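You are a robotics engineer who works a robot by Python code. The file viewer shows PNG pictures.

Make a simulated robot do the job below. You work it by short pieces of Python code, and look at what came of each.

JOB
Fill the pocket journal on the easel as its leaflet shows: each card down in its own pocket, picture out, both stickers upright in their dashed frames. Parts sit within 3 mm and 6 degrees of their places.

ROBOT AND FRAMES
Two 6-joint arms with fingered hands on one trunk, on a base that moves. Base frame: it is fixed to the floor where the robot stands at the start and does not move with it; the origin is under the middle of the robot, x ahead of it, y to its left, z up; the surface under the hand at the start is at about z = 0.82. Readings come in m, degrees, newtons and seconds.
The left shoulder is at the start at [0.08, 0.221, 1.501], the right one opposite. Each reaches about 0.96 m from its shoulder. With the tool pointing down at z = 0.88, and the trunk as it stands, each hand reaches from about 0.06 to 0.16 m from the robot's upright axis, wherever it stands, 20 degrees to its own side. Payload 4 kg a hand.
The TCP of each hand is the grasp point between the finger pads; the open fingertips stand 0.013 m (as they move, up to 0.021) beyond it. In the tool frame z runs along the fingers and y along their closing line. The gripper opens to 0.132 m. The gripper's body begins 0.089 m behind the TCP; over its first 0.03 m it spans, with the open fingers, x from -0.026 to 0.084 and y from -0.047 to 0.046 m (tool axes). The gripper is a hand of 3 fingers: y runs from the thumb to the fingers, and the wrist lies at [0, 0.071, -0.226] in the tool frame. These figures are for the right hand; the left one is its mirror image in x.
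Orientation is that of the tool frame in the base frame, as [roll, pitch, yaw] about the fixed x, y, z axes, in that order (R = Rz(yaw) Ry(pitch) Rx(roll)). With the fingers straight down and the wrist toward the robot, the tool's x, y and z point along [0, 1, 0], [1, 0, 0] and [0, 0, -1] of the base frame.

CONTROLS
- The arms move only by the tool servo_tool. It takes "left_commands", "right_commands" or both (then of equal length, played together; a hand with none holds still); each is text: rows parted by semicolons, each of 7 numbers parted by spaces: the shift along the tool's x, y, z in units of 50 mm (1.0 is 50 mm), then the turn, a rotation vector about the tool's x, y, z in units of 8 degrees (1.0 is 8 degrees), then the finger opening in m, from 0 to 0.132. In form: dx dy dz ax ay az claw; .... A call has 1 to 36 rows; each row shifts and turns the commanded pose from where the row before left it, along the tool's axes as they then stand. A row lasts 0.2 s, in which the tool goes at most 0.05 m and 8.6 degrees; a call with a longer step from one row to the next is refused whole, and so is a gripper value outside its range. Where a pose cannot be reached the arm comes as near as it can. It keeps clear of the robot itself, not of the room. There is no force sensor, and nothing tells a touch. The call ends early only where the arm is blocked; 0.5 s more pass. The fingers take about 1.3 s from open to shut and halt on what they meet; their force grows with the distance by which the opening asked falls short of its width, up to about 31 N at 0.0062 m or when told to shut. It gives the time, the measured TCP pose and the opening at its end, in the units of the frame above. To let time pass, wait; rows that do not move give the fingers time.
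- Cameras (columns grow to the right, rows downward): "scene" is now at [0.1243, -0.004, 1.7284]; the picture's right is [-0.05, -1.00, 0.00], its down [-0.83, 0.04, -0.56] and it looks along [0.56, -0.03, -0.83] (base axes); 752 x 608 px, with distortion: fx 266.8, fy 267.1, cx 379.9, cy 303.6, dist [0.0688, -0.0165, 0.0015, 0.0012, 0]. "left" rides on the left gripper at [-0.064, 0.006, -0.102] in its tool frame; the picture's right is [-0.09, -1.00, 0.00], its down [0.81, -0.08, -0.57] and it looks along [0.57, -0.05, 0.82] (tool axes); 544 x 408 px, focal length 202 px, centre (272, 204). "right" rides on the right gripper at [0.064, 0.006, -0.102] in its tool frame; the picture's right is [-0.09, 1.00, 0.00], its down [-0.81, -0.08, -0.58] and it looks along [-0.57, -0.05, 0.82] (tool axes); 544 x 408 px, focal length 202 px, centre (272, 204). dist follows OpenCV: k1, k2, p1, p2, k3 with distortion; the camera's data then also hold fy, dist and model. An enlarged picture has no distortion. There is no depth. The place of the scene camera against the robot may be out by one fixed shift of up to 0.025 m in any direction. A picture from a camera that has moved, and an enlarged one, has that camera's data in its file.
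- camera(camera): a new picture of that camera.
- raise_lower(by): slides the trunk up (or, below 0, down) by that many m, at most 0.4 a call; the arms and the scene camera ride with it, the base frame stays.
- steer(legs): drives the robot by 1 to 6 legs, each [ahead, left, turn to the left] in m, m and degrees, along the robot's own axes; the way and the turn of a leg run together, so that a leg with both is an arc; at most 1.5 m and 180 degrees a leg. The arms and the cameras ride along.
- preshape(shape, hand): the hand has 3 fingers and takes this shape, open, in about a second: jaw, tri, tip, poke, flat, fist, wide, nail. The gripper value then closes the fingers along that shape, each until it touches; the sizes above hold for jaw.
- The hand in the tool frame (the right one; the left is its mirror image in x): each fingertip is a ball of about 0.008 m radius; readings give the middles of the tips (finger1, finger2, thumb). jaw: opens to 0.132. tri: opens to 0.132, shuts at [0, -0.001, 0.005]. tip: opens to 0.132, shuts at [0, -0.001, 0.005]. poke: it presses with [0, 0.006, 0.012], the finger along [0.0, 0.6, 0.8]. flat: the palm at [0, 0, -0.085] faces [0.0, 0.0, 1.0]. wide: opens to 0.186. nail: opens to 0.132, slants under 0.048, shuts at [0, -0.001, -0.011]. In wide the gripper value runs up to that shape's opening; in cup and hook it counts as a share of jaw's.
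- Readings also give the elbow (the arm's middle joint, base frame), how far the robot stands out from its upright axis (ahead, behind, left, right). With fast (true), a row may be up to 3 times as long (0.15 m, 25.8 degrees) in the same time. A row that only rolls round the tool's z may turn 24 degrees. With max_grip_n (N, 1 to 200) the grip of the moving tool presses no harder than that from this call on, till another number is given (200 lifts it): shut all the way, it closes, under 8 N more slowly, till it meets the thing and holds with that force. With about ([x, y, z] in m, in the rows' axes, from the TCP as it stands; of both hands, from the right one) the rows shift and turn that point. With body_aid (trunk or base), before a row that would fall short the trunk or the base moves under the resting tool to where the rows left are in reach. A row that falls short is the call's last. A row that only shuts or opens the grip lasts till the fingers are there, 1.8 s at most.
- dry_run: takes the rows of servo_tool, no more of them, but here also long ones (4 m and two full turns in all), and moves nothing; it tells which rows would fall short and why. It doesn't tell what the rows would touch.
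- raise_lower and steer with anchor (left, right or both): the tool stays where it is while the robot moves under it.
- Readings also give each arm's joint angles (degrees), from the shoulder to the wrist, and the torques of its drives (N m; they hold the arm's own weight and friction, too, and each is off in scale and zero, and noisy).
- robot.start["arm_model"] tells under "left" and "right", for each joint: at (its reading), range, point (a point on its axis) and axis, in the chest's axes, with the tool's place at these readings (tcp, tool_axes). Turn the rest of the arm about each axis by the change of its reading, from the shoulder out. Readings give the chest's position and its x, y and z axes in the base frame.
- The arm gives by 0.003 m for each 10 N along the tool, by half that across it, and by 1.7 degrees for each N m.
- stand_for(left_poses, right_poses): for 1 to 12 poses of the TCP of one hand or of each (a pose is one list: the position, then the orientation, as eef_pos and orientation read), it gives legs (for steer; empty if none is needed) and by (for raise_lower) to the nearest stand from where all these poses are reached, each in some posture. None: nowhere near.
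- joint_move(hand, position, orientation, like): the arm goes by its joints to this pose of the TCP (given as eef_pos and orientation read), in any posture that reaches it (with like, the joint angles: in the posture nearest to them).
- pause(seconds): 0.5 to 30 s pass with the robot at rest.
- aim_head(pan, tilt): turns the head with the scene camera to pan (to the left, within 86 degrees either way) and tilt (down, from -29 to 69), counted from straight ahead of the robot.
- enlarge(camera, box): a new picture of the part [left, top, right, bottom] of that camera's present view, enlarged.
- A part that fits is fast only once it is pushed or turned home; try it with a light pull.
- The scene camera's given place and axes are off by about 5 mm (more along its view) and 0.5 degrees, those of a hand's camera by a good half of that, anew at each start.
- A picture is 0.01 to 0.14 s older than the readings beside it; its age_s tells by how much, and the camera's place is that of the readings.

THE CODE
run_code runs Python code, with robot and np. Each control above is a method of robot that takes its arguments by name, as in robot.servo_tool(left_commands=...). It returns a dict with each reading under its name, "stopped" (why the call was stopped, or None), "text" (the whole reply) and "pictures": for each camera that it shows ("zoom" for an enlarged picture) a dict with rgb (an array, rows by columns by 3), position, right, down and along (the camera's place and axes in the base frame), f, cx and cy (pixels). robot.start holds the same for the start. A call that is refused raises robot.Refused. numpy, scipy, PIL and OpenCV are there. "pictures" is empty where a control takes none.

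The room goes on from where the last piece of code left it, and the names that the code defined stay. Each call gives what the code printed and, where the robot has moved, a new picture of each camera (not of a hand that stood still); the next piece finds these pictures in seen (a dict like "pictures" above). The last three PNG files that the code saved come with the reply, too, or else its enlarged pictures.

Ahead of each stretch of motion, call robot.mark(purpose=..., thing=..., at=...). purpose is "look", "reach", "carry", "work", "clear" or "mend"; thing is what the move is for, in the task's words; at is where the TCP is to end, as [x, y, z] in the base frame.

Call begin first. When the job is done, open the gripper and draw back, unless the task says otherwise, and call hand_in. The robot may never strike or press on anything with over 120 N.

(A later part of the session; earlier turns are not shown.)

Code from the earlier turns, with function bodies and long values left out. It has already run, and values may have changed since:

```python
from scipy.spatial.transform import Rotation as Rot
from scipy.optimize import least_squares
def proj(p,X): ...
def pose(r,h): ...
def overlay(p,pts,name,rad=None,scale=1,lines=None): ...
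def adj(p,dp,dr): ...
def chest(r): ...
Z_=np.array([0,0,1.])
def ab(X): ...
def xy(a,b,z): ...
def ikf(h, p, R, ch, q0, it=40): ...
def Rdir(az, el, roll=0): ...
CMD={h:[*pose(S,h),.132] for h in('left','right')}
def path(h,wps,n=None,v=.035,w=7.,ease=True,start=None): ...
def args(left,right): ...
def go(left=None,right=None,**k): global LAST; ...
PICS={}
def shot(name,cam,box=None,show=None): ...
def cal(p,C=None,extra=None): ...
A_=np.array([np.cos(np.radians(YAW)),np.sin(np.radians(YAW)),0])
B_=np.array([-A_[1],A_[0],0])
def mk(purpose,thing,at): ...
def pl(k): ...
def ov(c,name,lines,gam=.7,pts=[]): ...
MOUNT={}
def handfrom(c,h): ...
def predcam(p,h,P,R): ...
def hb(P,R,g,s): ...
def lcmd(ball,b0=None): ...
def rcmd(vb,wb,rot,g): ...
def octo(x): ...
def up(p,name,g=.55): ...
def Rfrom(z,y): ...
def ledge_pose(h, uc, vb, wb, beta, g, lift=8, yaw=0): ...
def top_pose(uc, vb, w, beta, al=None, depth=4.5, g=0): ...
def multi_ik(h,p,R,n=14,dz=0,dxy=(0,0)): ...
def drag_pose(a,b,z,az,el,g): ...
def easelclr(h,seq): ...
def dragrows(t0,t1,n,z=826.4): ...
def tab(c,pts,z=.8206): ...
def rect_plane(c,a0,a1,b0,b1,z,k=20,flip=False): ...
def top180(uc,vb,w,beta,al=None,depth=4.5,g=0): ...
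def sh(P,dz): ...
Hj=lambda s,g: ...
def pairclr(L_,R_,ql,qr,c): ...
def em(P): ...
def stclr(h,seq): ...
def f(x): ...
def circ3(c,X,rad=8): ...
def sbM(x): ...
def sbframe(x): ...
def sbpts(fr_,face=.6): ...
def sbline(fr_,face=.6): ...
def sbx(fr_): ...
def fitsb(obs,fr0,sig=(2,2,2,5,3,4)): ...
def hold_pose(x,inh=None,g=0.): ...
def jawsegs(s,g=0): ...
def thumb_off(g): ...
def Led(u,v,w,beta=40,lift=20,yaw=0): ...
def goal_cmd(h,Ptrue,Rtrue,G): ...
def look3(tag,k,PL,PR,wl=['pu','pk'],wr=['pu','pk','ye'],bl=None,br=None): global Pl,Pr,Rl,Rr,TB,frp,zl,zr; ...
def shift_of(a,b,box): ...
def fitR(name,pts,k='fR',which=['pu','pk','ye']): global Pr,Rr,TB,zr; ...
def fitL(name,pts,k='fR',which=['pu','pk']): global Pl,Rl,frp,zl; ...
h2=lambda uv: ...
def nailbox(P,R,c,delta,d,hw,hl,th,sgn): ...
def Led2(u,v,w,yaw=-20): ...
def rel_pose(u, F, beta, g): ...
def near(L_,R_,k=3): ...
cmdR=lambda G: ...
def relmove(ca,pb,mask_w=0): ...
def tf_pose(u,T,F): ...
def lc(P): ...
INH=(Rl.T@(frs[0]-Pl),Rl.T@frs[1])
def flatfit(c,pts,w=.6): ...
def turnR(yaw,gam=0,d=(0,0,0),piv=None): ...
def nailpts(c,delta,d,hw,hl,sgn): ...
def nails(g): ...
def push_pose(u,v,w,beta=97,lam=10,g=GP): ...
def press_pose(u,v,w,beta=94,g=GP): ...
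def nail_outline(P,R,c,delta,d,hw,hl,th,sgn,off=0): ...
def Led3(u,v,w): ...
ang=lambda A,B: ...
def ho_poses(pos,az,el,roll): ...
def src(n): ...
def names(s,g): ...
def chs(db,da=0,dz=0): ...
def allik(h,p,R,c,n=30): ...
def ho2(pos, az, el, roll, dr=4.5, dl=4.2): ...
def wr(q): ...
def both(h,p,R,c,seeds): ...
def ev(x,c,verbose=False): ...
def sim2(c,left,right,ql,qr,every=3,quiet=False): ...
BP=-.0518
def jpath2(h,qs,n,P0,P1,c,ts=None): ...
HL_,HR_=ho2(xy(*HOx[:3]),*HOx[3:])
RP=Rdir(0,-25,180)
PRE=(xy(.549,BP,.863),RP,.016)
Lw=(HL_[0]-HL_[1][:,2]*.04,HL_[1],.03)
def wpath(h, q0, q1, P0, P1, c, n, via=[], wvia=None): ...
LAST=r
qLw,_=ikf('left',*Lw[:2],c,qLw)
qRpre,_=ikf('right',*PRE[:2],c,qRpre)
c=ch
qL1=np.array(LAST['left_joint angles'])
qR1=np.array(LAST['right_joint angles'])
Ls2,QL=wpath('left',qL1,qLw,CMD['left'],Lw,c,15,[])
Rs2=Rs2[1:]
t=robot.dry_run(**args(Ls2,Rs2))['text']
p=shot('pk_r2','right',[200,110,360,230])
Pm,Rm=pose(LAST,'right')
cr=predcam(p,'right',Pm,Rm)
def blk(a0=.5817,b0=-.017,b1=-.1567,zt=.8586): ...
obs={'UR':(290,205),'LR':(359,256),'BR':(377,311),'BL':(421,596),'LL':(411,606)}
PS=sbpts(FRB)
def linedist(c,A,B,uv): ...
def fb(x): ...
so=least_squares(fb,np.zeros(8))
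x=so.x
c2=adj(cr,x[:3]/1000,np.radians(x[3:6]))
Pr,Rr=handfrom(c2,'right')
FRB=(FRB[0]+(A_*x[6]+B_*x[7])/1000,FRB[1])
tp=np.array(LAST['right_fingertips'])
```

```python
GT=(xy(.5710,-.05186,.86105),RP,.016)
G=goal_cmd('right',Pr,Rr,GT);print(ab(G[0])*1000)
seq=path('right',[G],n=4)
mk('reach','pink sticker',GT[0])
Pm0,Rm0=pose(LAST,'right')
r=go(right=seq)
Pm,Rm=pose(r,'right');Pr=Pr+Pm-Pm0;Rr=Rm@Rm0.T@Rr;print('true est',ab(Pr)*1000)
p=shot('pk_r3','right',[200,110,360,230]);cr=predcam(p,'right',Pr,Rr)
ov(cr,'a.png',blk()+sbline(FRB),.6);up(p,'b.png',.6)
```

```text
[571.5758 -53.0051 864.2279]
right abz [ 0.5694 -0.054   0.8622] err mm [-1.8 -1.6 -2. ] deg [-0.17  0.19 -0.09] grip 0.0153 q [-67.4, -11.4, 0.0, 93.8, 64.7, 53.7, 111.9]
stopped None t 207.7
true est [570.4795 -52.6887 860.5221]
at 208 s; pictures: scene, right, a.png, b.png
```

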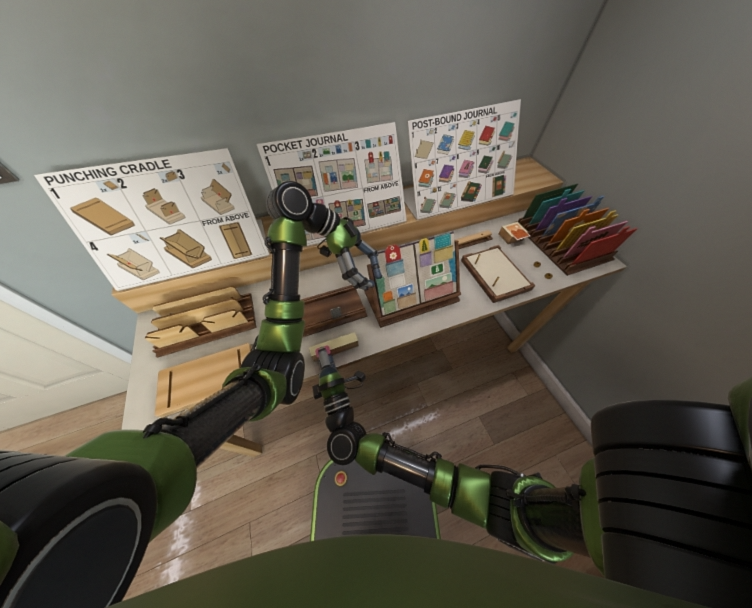

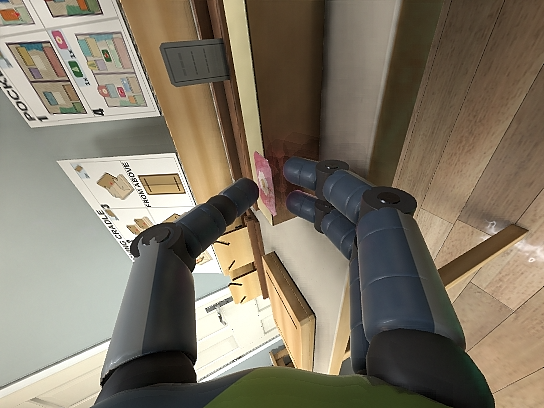

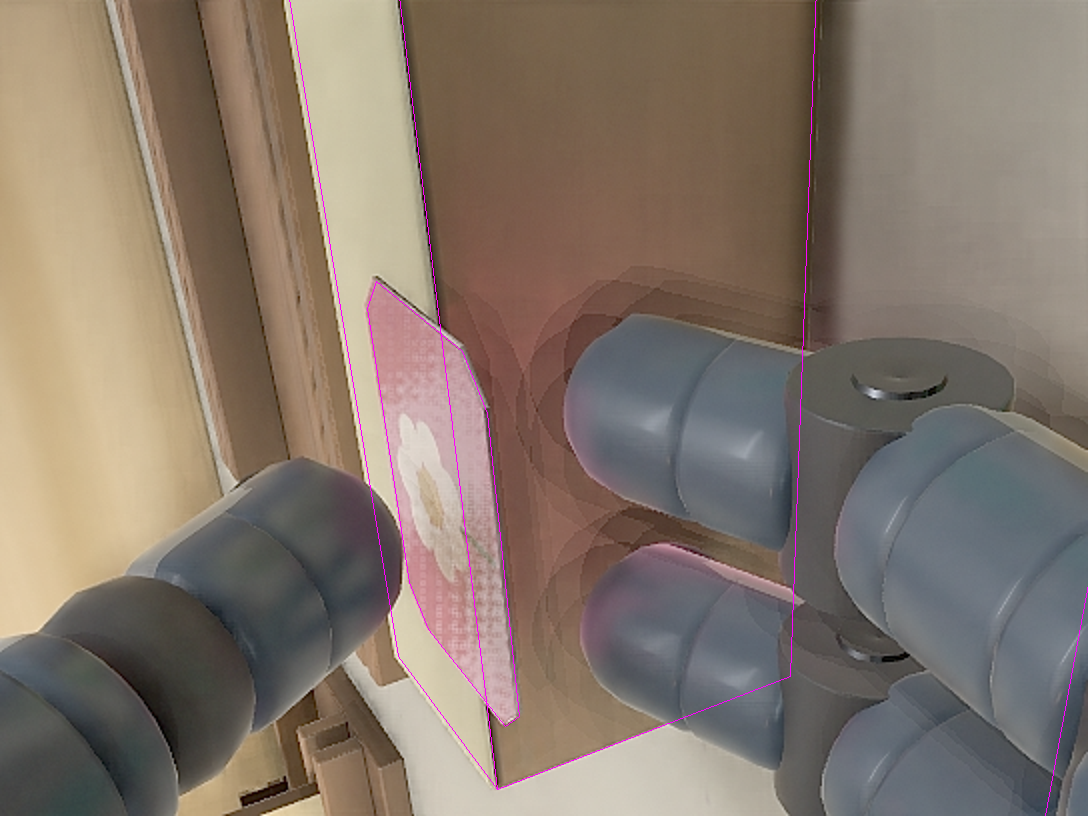

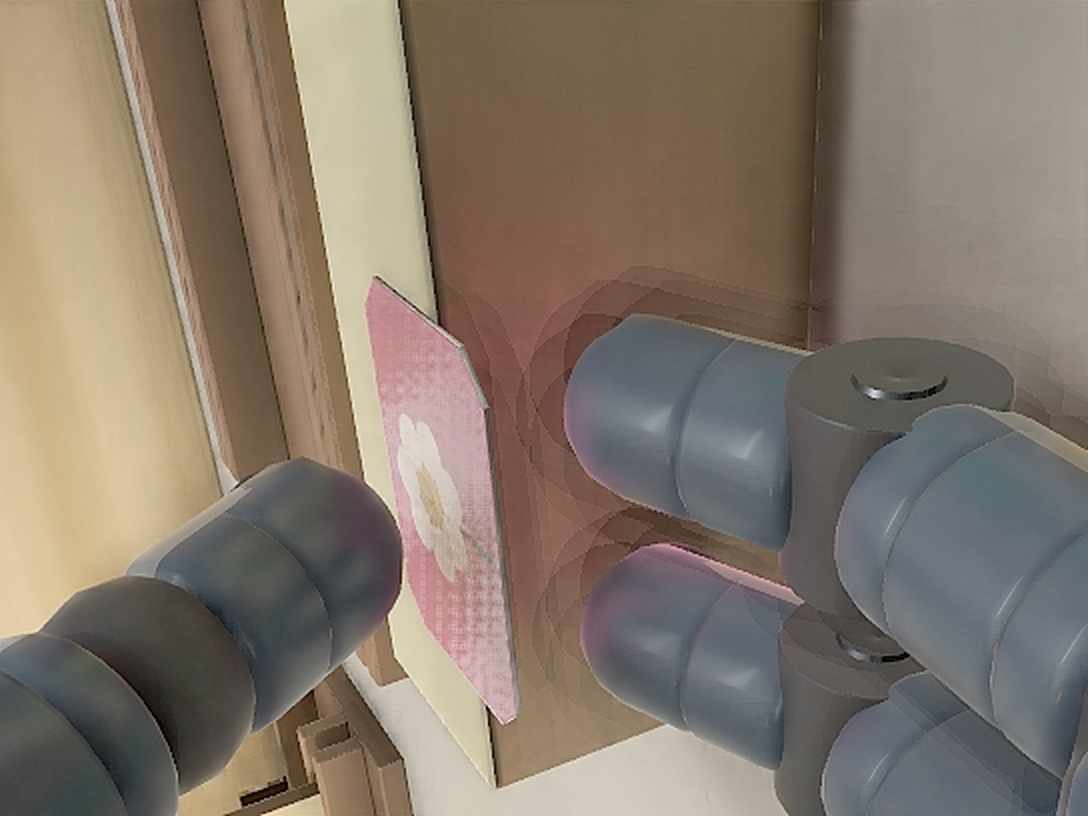

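```python
p_,R_,g_=CMD['right'];p1=p_+xy(.0007,.0007,.0008)
mk('reach','pink sticker',Pr+xy(.0007,.0007,.0008))
Pm0,Rm0=pose(LAST,'right')
r=go(right=[(p1,R_,.016),(p1,R_,0.)],max_grip_n=5)
Pm,Rm=pose(r,'right');Pr=Pr+Pm-Pm0;Rr=Rm@Rm0.T@Rr;print('true est',ab(Pr)*1000,r['right_fingertips'])
p=shot('pk_r4','right',[200,110,360,230]);cr=predcam(p,'right',Pr,Rr)
ov(cr,'a.png',blk()+sbline(FRB),.6)
p=shot('pk_s4','scene',[300,335,350,375],'b.png')
```

```text
right abz [ 0.5696 -0.0538  0.8625] err mm [-2.1 -2.3 -2.5] deg [-0.07  0.22 -0.09] grip 0.0 q [-67.4, -11.4, 0.0, 93.9, 64.7, 53.7, 111.9]
stopped None t 209.1
true est [570.6365 -52.5296 860.8221] [[0.0116, 0.0067, 0.0051], [-0.0114, 0.0069, 0.0043], [0.0002, -0.0076, 0.0028]]
at 209 s; pictures: scene, right, a.png, b.png
```

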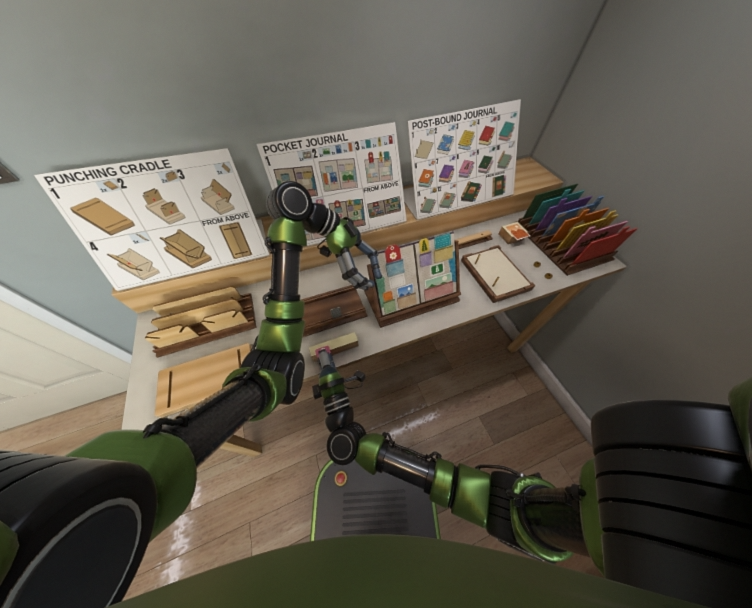

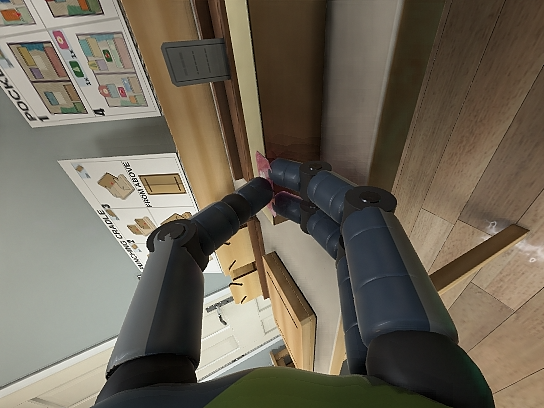

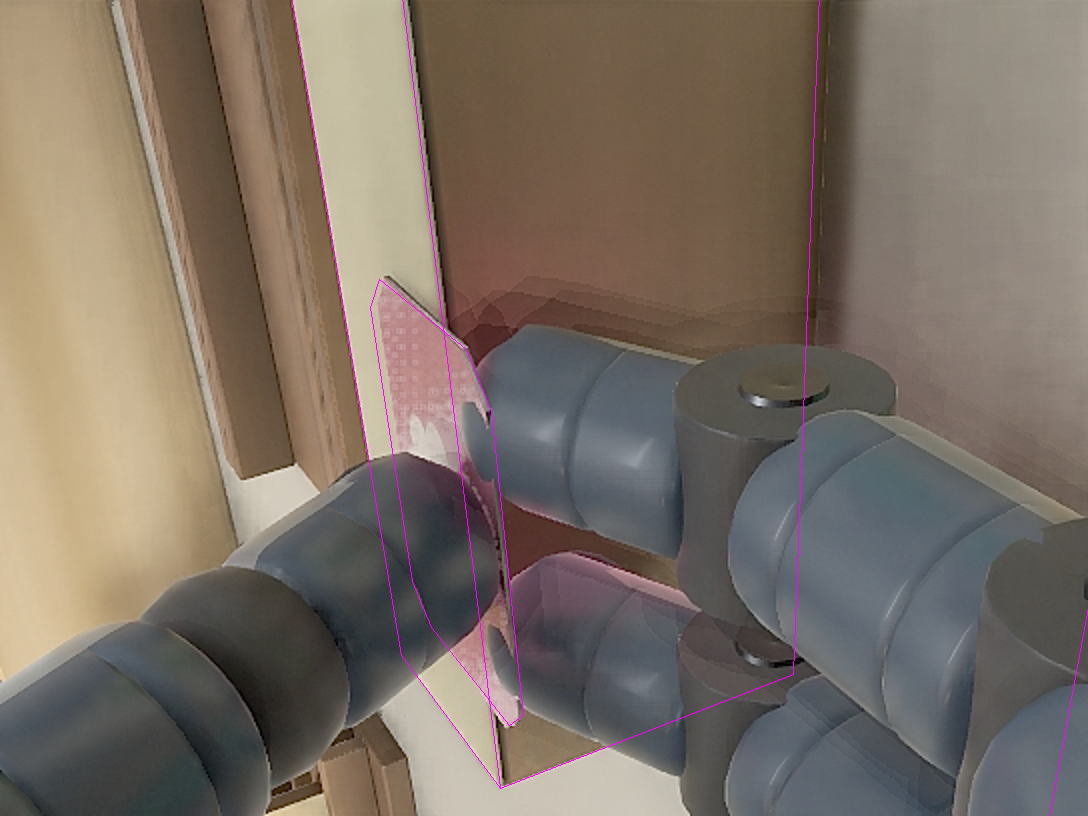

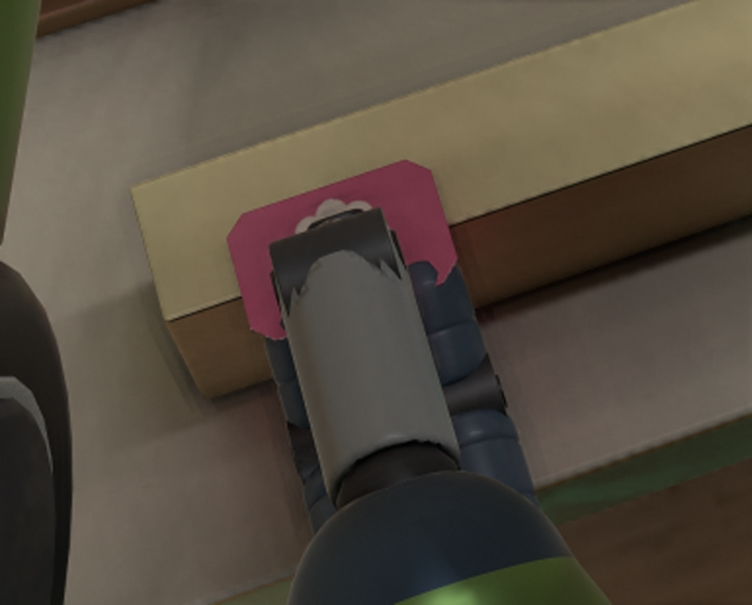

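```python
p_,R_,g_=CMD['right']
seq=[(p_+Z_*d/1000,R_,0.) for d in (1.5,4,7,10.5,14.5,19,23,25)]
mk('carry','pink sticker',HR_[0])
Pm0,Rm0=pose(LAST,'right')
r=go(right=seq)
Pm,Rm=pose(r,'right');Pr=Pr+Pm-Pm0;Rr=Rm@Rm0.T@Rr;print('true est',ab(Pr)*1000,r['right_fingertips'])
p=shot('pk_r5','right',[220,130,320,230]);up(p,'a.png',.6);print(p['rgb'].shape)
p=shot('pk_s5','scene',[295,330,345,370],'b.png')
```

```text
right abz [ 0.572  -0.0536  0.889 ] err mm [ 0.2 -1.3 -1. ] deg [-0.07  0.22 -0.09] grip 0.0 q [-67.2, -12.3, 0.0, 99.0, 67.6, 51.7, 107.0]
stopped None t 211.2
true est [573.1332 -52.2914 887.3221] [[0.012, 0.0062, 0.0045], [-0.0122, 0.0063, 0.005], [0.0002, -0.0076, 0.0028]]
(408, 544, 3)
at 211 s; pictures: scene, right, a.png, b.png
```

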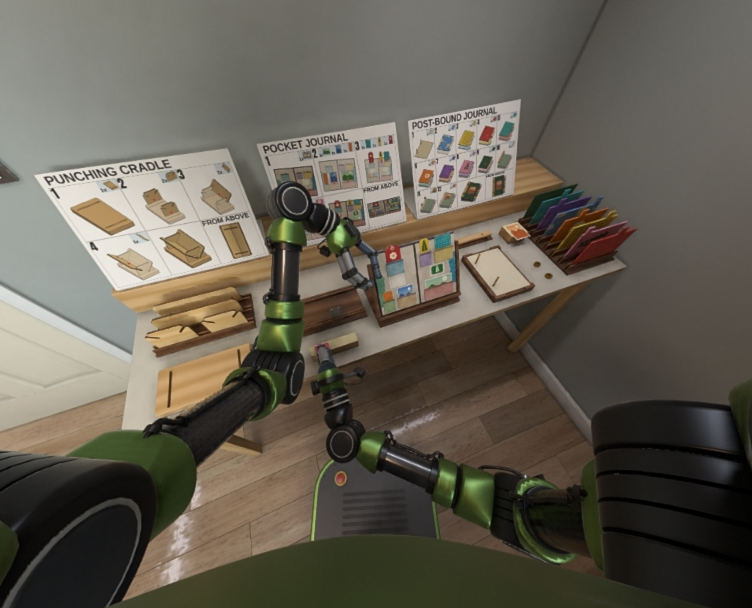

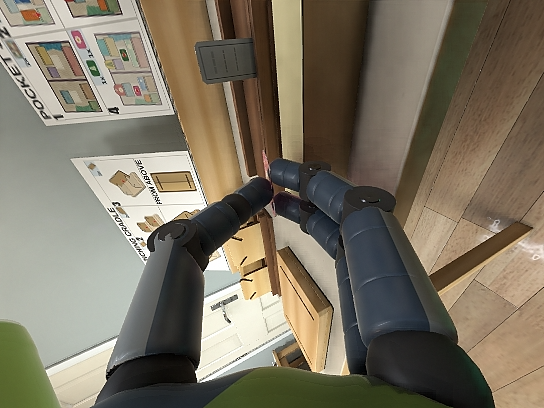

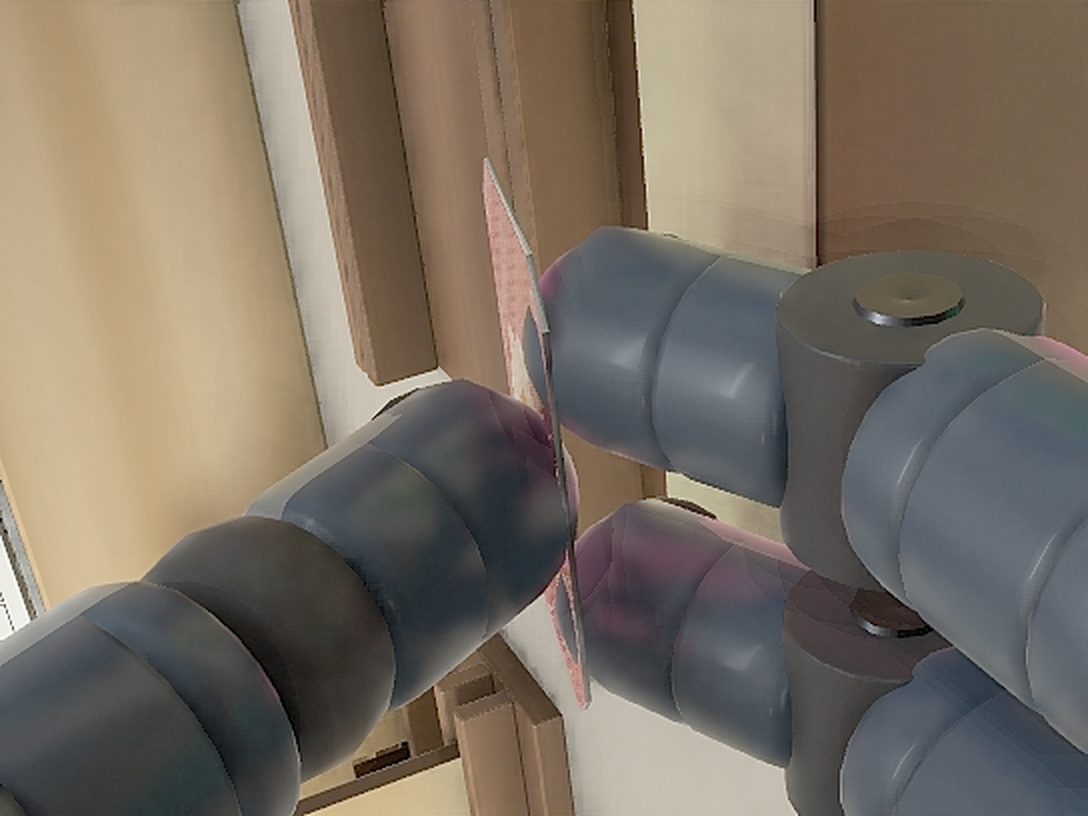

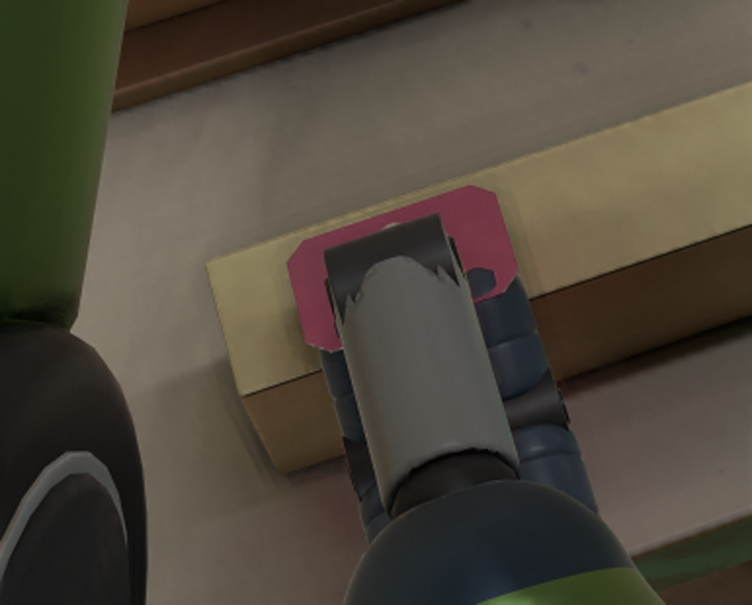

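```python
cr=predcam(PICS['pk_r5'],'right',Pr,Rr);cs=cal(PICS['pk_s5'])
# scene camera shift from block corners
d=np.mean([proj(cs,X)[0]-np.array(uv) for X,uv in[(xy(.5817,-.017,.8586),(241,395)),(xy(.6105,-.017,.8586),(207,263))]],0);print('scene px offset',d)
so_={k:(np.array(v)+d).tolist() for k,v in dict(TL=(303,240),TR=(472,185),UR=(495,193),UL=(287,262),LR=(519,276),LL=(305,343),BL=(330,351)).items()}
a=np.radians(7);Mh=np.stack([[1,0,0],[0,-np.sin(a),np.cos(a)],[0,-np.cos(a),-np.sin(a)]],1)
print(np.linalg.det(Mh),Rr@Mh)
f0=(Pr+Rr@np.array([0,0,0.]),Rr@Mh)
fS=fitsb([(cr,.5,dict(UR=(486,158),LR=(527,253),BR=(544,332),LL=(583,708)),2)],f0,(3,3,3,8,3,4))
INR=(Rr.T@(fS[0]-Pr),Rr.T@fS[1]);print(INR[0]*1000,INR[1].round(3))
PSs=sbpts(fS);print({k:(proj(cs,PSs[k])[0]-np.array(v)).round(1).tolist() for k,v in so_.items()})
ov(cr,'a.png',sbline(fS),.6)
tp=np.array(LAST['right_fingertips']);print('ball centres in sticker frame',((tp-INR[0])@INR[1]*1000).round(1))
```

```text
scene px offset [ 2.0568 -6.8858]
1.0 [[ 0.3108  0.904   0.2937]
 [-0.9505  0.2967  0.0925]
 [-0.0035 -0.3079  0.9514]]
d [-0.24 -1.02 -0.45  3.28 -0.47  0.2 ] res [-0.  -0.1  0.2  0.5 -0.2 -0.4 -0.   0. ]
[-0.241   0.5724 -0.9594] [[ 1.    -0.004 -0.008]
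 [-0.009 -0.178 -0.984]
 [ 0.002  0.984 -0.179]]
{'TL': [-7.1, -7.9], 'TR': [-9.9, -8.8], 'UR': [-7.8, -8.8], 'UL': [-8.2, -7.5], 'LR': [-8.3, -15.7], 'LL': [-6.5, -10.2], 'BL': [-5.9, -9.5]}
ball centres in sticker frame [[ 12.2   4.3  -6.6]
 [-12.    4.9  -6.6]
 [  0.5   5.2   7.4]]
at 211 s; pictures: a.png
```

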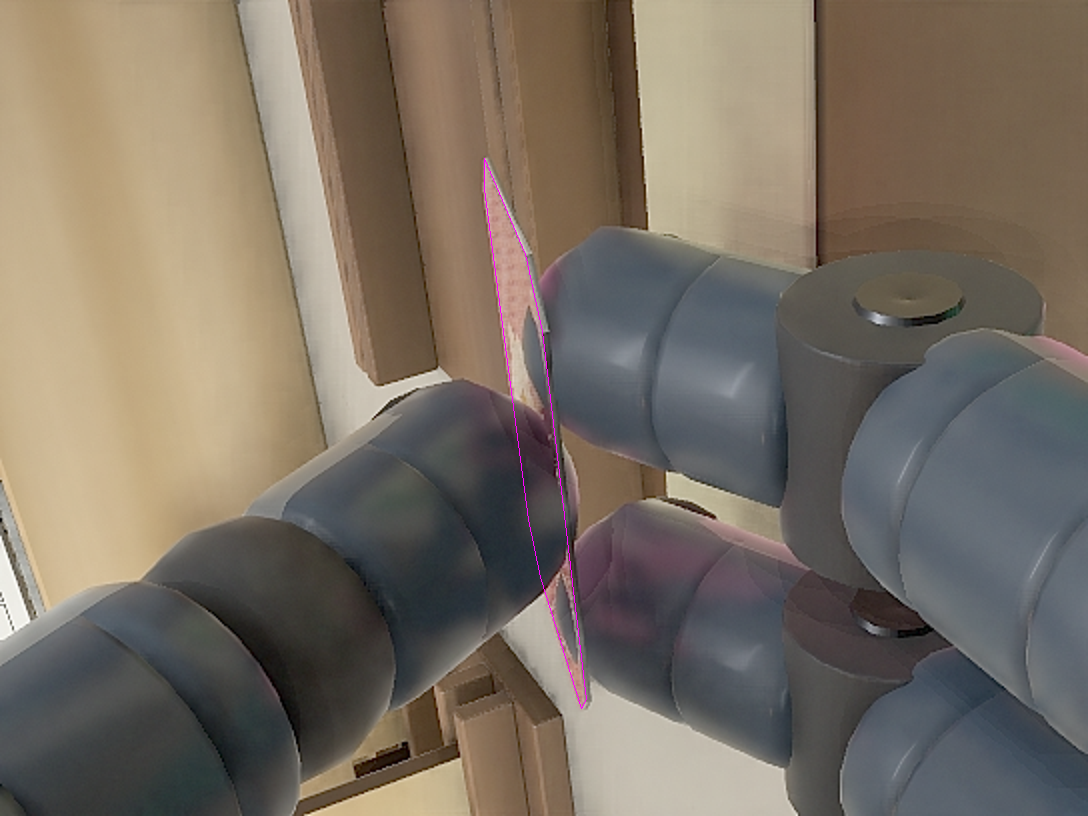

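```python
a=np.radians(8.4)
INH_green=INH
INH2=(np.array([0,-.0032,.0271]),np.stack([[1,0,0],[0,np.sin(a),-np.cos(a)],[0,np.cos(a),np.sin(a)]],1));print(np.linalg.det(INH2[1]),INH2[1].round(3))
def inv_hold(fr_,inh,g=0.):
    R=fr_[1]@inh[1].T;return fr_[0]-R@inh[0],R,g
def hoframe(x):
    S=Rdir(*x[3:]);M=np.stack([-S[:,0],S[:,2],S[:,1]],1);return xy(*x[:3])-M[:,1]*.014,M
ch=chest(LAST);c=ch
qL1=np.array(LAST['left_joint angles']);qR1=np.array(LAST['right_joint angles'])
for x in ([.582,-.239,1.042,35,41,-78],[.582,-.239,1.042,37,41,-80],[.582,-.239,1.042,38,43,-82],[.582,-.239,1.042,33,41,-78]):
    F=hoframe(x);L_=inv_hold(F,INH2,.03);R_=inv_hold(F,INR)
    print(x,pairclr(L_,R_,qL1,[-1,-4,0,84,-52,101,158],c),np.degrees(Rot.from_matrix(L_[1].T@CMD['left'][1]).magnitude()).round(1))
```

```text
1.0 [[ 1.     0.     0.   ]
 [ 0.     0.146  0.989]
 [ 0.    -0.989  0.146]]
[0.582, -0.239, 1.042, 35, 41, -78] (8, array([ -11.,   27.,    0.,  100.,   49., -102., -157.]), array([ -2.,  -6.,   0.,  86., -50.,  98., 159.]), np.float64(0.0), np.float64(0.0)) 1.4
[0.582, -0.239, 1.042, 37, 41, -80] (8, array([ -11.,   26.,    0.,  101.,   49., -101., -158.]), array([ -1.,  -6.,   0.,  85., -51.,  99., 158.]), np.float64(0.0), np.float64(0.2)) 0.8
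[0.582, -0.239, 1.042, 38, 43, -82] (8, array([ -12.,   26.,    0.,  103.,   48., -101., -159.]), array([ -2.,  -4.,   0.,  83., -51., 101., 155.]), np.float64(0.0), np.float64(0.0)) 2.8
[0.582, -0.239, 1.042, 33, 41, -78] (8, array([ -12.,   28.,    0.,   98.,   49., -103., -159.]), array([ -3.,  -7.,   0.,  87., -50.,  96., 157.]), np.float64(0.0), np.float64(0.0)) 3.2
at 211 s; pictures: none, as the robot has not moved
```

```python
HOx=[.582,-.239,1.042,37,41,-80];FH=hoframe(HOx);HR_=inv_hold(FH,INR);HL_=inv_hold(FH,INH2,.03)
upH=FH[1][:,1]
qRh,_=ikf('right',*HR_[:2],c,np.array([-1,-6,0,85,-51,99,158.]))
n=24
Rs,QR=wpath('right',qR1,qRh,CMD['right'],HR_,c,n,[(.3,xy(.565,-.135,.935)),(.7,xy(.548,-.235,.995))])
Lso=(HL_[0]+upH*.018,HL_[1],.03)
Lq=path('left',[Lso],n=6);Ls=[tuple(CMD['left'])]*(n-6)+Lq
sim2(c,Ls,Rs,qL1,qR1,2);print(QR[::3].round(0))
print([round(float(min((np.linalg.norm(hb(*l,-1)[0]-X,axis=1)-hb(*l,-1)[1]).min() for X in sbpts((r_[0]+r_[1]@INR[0],r_[1]@INR[1])).values())*1000)) for l,r_ in zip(Ls,Rs)])
t=robot.dry_run(**args(Ls,Rs))['text'];print(t[:200])
```

```text
right max step mm 15.7 deg 5.6
row arm Lpage Rpage Rtab Rblk Reas Lmar Rmar ikerr qr567 ql567
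[[   0   39   68  503   43   17  150   11   40    0   66   52  108   50 -104 -157]
 [   2   50   68  506   48   26  133   11   41    0   58   56  112   50 -104 -157]
 [   4   67   68  509   53   35  115   11   44    0   47   60  116   50 -104 -157]
 [   6   85   68  513   59   44   99   11   48    0   36   65  121   50 -104 -157]
 [   8  106   68  518   67   54   90   11   46    0   25   69  126   50 -104 -157]
 [  10   98   68   77   77   65   89   11   42    0   14   73  130   50 -104 -157]
 [  12   87   68   87   86   82   89   11   37    0    3   78  135   50 -104 -157]
 [  14   81   68   67   93  103   93   11   32    0   -8   82  140   50 -104 -157]
 [  16   76   68   67   85  122   98   11   27    0  -19   86  145   50 -104 -157]
 [  18   66   68   86   70  135  102   11   23    0  -30   91  149   50 -104 -157]
 [  20   45   68   87   53  145  107   12   18    0  -41   95  154   50 -103 -157]
 [  22   25   66   87   45  153  103   12   14    0  -50   99  158   50 -103 -157]
 [  23   22   66   88   45  154  101   13   14    0  -51   99  158   50 -102 -157]]
min [21.6 65.9 67.  42.7 17.2 88.2 10.9 13.6] ql [ -10.   28.    0.  101.   50. -102. -157.] qr [ -1.  -6.   0.  85. -51.  99. 158.]
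[[-67. -12.   0.  98.  67.  52. 107.]
 [-64. -13.   0.  95.  52.  58. 114.]
 [-59. -14.   0.  91.  36.  64. 121.]
 [-50. -15.   0.  88.  19.  71. 128.]
 [-38. -16.   0.  86.   3.  78. 135.]
 [-25. -15.   0.  84. -14.  84. 142.]
 [-13. -11.   0.  83. -30.  91. 149.]
 [ -4.  -7.   0.  84. -47.  97. 157.]]
[211, 203, 190, 175, 161, 148, 135, 122, 111, 101, 92, 86, 82, 79, 74, 70, 65, 61, 54, 45, 34, 25, 20, 19]
every row is in reach
left fingertips at the last pose, as now bent (base frame): [[0.622, -0.009, 1.055], [0.617, -0.023, 1.073], [0.658, -0.042, 1.055]]
right fingertips at the last pose, as now ben
at 211 s; pictures: scene
```

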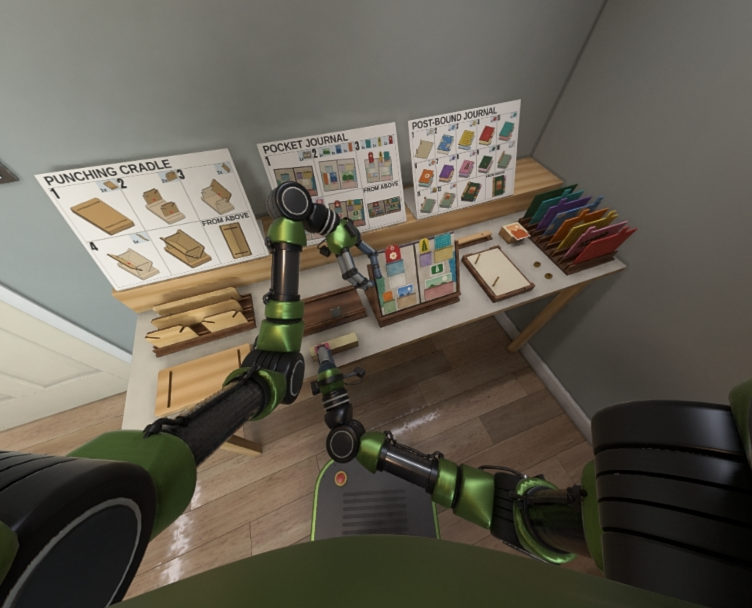

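```python
n=21
Rs,QR=wpath('right',qR1,qRh,CMD['right'],HR_,c,n,[(.3,xy(.565,-.135,.935)),(.7,xy(.548,-.235,.995))])
Ls=[tuple(CMD['left'])]*(n-6)+Lq
mk('carry','pink sticker',HR_[0])
r=go(Ls,Rs,max_grip_n=5);print([l for l in r['text'].split('\n') if 'reach' in l or 'block' in l]);print(r['right_fingertips'],r['left_fingertips'])
p=shot('ho_r1','right',[200,110,345,220]);up(p,'a.png',.6)
p=shot('ho_l1','left',[200,110,345,220]);up(p,'b.png',.6)
cs=cal(shot('tmp','scene'));uv=proj(cs,FH[0]+upH*.02)[0];print(uv)
u0,v0=int(uv[0]),int(uv[1]);BS_=[u0-31,v0-25,u0+31,v0+25]
p=shot('ho_s1','scene',BS_,'c.png')
```

```text
right max step mm 18.3 deg 6.4
left abz [ 0.6009 -0.2241  1.0626] err mm [-0.8  1.   0.2] deg [-0.37  0.42 -0.19] grip 0.0295 q [-9.6, 27.2, 0.0, 101.8, 50.6, -103.0, -157.0]
right abz [ 0.5724 -0.2446  1.0315] err mm [-1.4 -0.3 -2.2] deg [-0.24  0.2  -0.13] grip 0.0 q [-1.5, -6.6, 0.0, 86.3, -51.2, 98.8, 158.3]
stopped None t 216.5
[]
[[0.0116, 0.0073, 0.0047], [-0.0122, 0.0063, 0.005], [0.0005, -0.0086, 0.0044]] [[-0.0121, 0.0234, 0.005], [0.0118, 0.0229, 0.0055], [0.0, -0.0238, 0.004]]
[383.9064 293.5875]
at 217 s; pictures: scene, right, left, a.png, b.png, c.png
```

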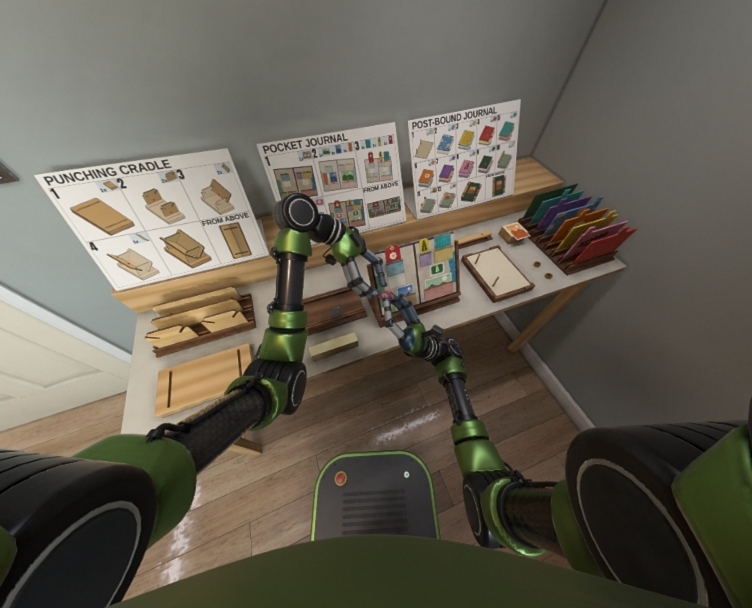

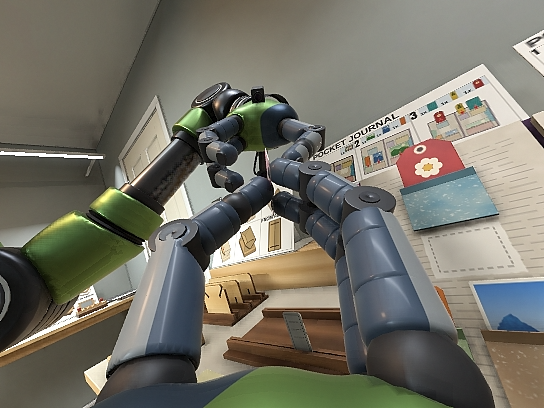

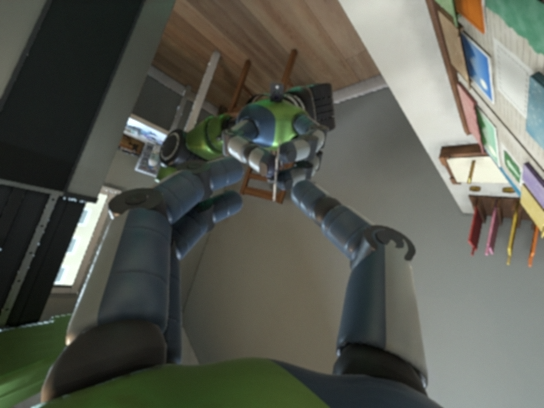

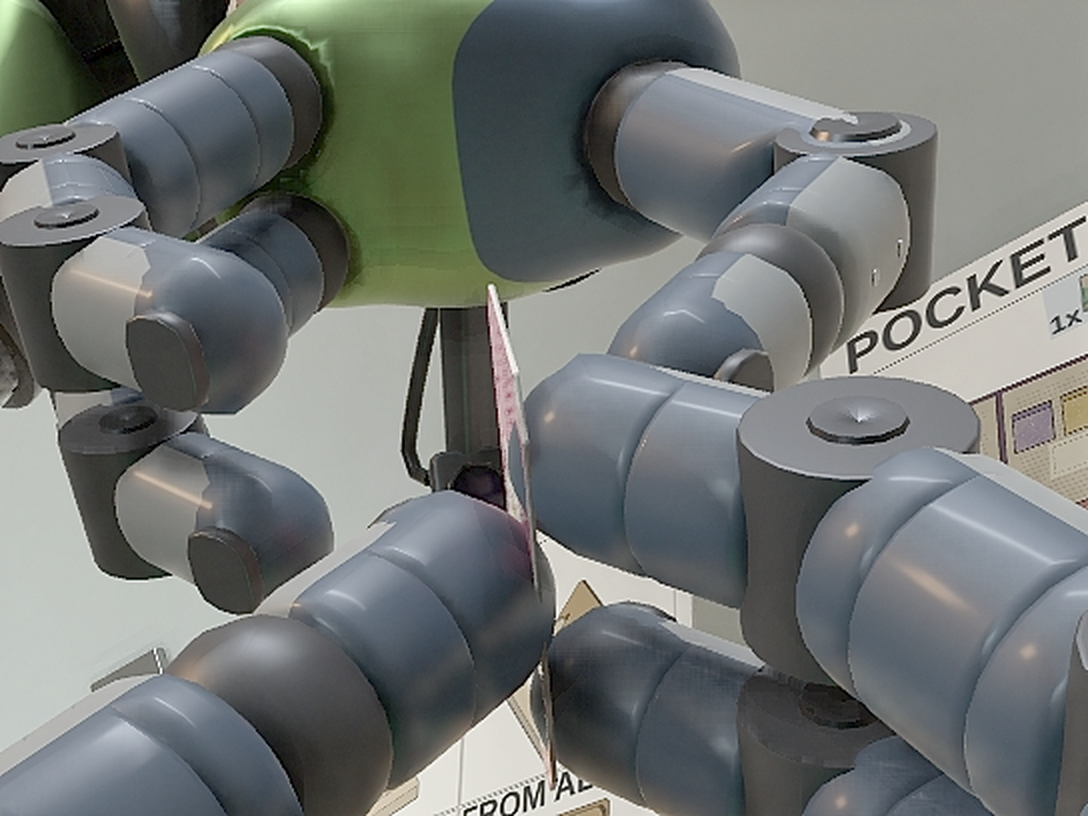

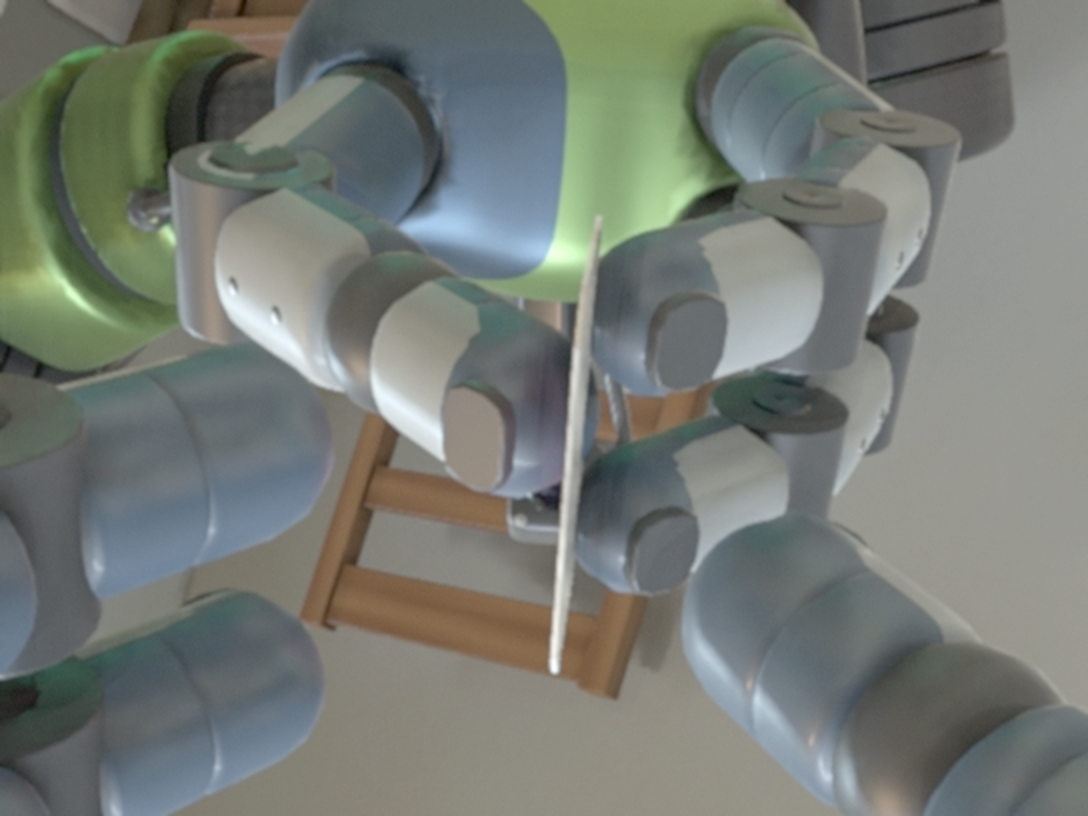

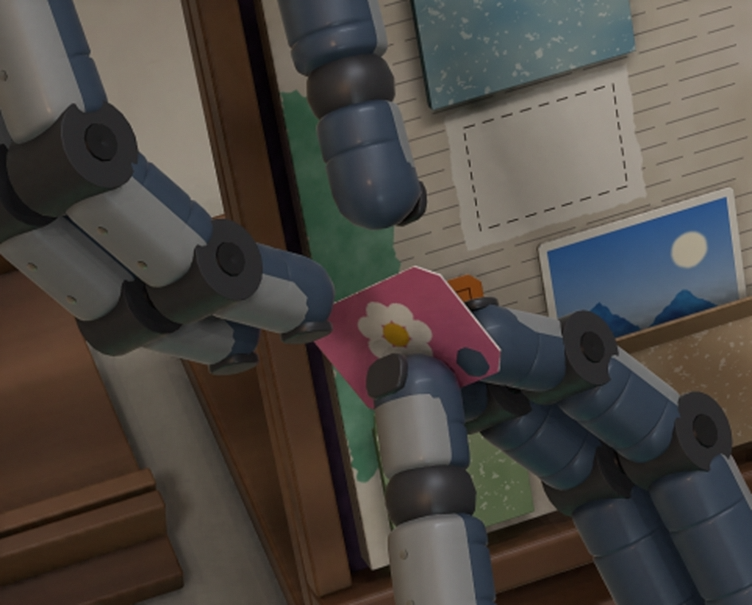

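```python
def nailc(c,delta,d,sgn): a=np.radians(delta);return (np.array(c,float)+d*np.array([0,sgn*np.sin(a),np.cos(a)]))/1000
def hfeat(fy,ty,g,tz=4.):
    return dict(Fp=np.array([12,fy,5])/1000,Fm=np.array([-12,fy,5])/1000,T=np.array([0,ty,tz])/1000,nFp=nailc([12,fy,5],22,9.5,1),nFm=nailc([-12,fy,5],22,9.5,1),nT=nailc([0,ty,tz],38+g*175,10.5,-1))
def fitHO(tag,oR,oL,oS,fl,frr,S0,Pl0,Rl0,Pr0,Rr0,sl=(2.5,.4)):
    pr,pl,ps=PICS['ho_r'+tag],PICS['ho_l'+tag],PICS['ho_s'+tag];cs0=cal(ps);cR=predcam(pr,'right',Pr0,Rr0)
    def un(x):
        P=Pl0+x[:3]/1000;R=Rot.from_rotvec(np.radians(x[3:6])).as_matrix()@Rl0
        S=(S0[0]+S0[1]@x[6:9]/1000,S0[1]@Rot.from_rotvec(np.radians(x[9:12])).as_matrix())
        return P,R,S,adj(cs0,x[12:15]/1000,np.zeros(3))
    def pt(k,P,R,S):
        if k=='Lcam': return P+R@MOUNT['left'][0]
        if k=='Rcam': return Pr0+Rr0@MOUNT['right'][0]
        if k[:2]=='L.': return P+R@fl[k[2:]]
        if k[:2]=='R.': return Pr0+Rr0@frr[k[2:]]
        return sbpts(S,0.)[k]
    def f(x,rep=False):
        P,R,S,cs=un(x);cL=predcam(pl,'left',P,R);r=[]
        for c,o,s,nm in((cR,oR,2,'R'),(cL,oL,2,'L'),(cs,oS,1,'S')):
            for k,v in o.items():
                e=proj(c,pt(k,P,R,S))[0]-((np.array(v[:2])+.5)/s-.5);r+=list(e/v[2])
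                if rep: print(nm,k,e.round(1),end='; ')
            if rep: print()
        return np.r_[r,x[:3]/sl[0],x[3:6]/sl[1],x[6:12]/np.array([.5,.5,.7,5,1,1]),x[12:]/5]
    so=least_squares(f,np.zeros(15));f(so.x,True);print('x',so.x.round(2));print('sd',np.sqrt(np.diag(np.linalg.inv(so.jac.T@so.jac))).round(2))
    P,R,S,cs=un(so.x)
    print('sticker in left tool',(R.T@(S[0]-P)*1000).round(2),(R.T@S[1]).round(3).tolist())
    print('R thumb in left tool',(R.T@(Pr0+Rr0@frr['T']-P)*1000).round(2),'sticker in right tool',(Rr0.T@(S[0]-Pr0)*1000).round(2),(Rr0.T@S[1])[:,1].round(3))
    return P,R,S,cs
Pr,Rr=pose(LAST,'right');Pl0,Rl0=pose(LAST,'left');S0=(Pr+Rr@INR[0],Rr@INR[1])
oR={'L.nFp':(166,360,2.5),'L.nFm':(225,570,2.5),'UR':(492,286,1),'LR':(519,370,1.5),'BR':(526,440,1.5),'LL':(552,785,1.5),'Lcam':(478,486,3)}
oL={'R.nT':(478,437,2.5),'R.nFm':(688,341,2.5),'R.nFp':(663,551,2.5),'LL':(598,216,1),'UR':(554,671,1),'Rcam':(546,497,3)}
oS={'TR':(415,267,1.5),'UR':(441,275,1.5),'LR':(501,352,1.5),'BR':(498,370,1.5),'R.nT':(387,376,3),'L.T':(372,184,2),'L.Fp':(295,291,2.5),'L.nFp':(307,332,3),'L.nFm':(232,364,3)}
Pl,Rl,fS,csf=fitHO('1',oR,oL,oS,hfeat(23.1,-23.8,.03),hfeat(6.6,-8.2,0,3.6),S0,Pl0,Rl0,Pr,Rr)
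fl=hfeat(23.1,-23.8,.03)
overlay(csf,[],'a.png',.008,1,sbline(fS)+circ3(csf,Pl+Rl@fl['T'],9)+circ3(csf,Pl+Rl@fl['Fp'],8)+circ3(csf,Pl+Rl@fl['Fm'],8))
cR=predcam(PICS['ho_r1'],'right',Pr,Rr);ov(cR,'b.png',sbline(fS)+circ3(cR,Pl+Rl@fl['T'],9)+circ3(cR,Pl+Rl@fl['Fp'],8)+circ3(cR,Pl+Rl@fl['Fm'],8),.6)
frr=hfeat(6.6,-8.2,0,3.6);cL=predcam(PICS['ho_l1'],'left',Pl,Rl);ov(cL,'c.png',sbline(fS)+circ3(cL,Pr+Rr@frr['T'],9)+circ3(cL,Pr+Rr@frr['Fp'],8)+circ3(cL,Pr+Rr@frr['Fm'],8),.6)
```

```text
R L.nFp [-1.3 -0.5]; R L.nFm [-2.7  2.4]; R UR [ 0.1 -0.3]; R LR [-1.3  0.6]; R BR [0.3 0.5]; R LL [1.6 0.3]; R Lcam [7.7 1.6]; 
L R.nT [-15.3  -1.6]; L R.nFm [10.7  1.2]; L R.nFp [6.8 4.3]; L LL [-0.4  1. ]; L UR [-0.2 -1.7]; L Rcam [ 1.4 -1.4]; 
S TR [ 0.7 -0.2]; S UR [0.1 0.6]; S LR [-0.2 -1.9]; S BR [1.1 0.6]; S R.nT [-7.1  6.7]; S L.T [-1.1 -2.1]; S L.Fp [-1.2 -2.6]; S L.nFp [3.1 2.2]; S L.nFm [0.9 3.2]; 
x [-0.51  1.31  0.97  0.41 -0.54  0.36  0.03  1.25  0.54 -3.47  1.43  0.45 -2.99  0.68  5.95]
sd [0.27 0.38 0.21 0.23 0.26 0.23 0.18 0.32 0.14 0.5  0.34 0.43 2.21 0.41 3.01]
sticker in left tool [-0.75 -7.14 47.39] [[1.0, -0.015, 0.022], [-0.021, 0.08, 0.997], [-0.016, -0.997, 0.079]]
R thumb in left tool [-0.5   0.74 43.65] sticker in right tool [-0.22 -0.18  0.18] [-0.012 -0.119  0.993]
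at 217 s; pictures: a.png, b.png, c.png
```

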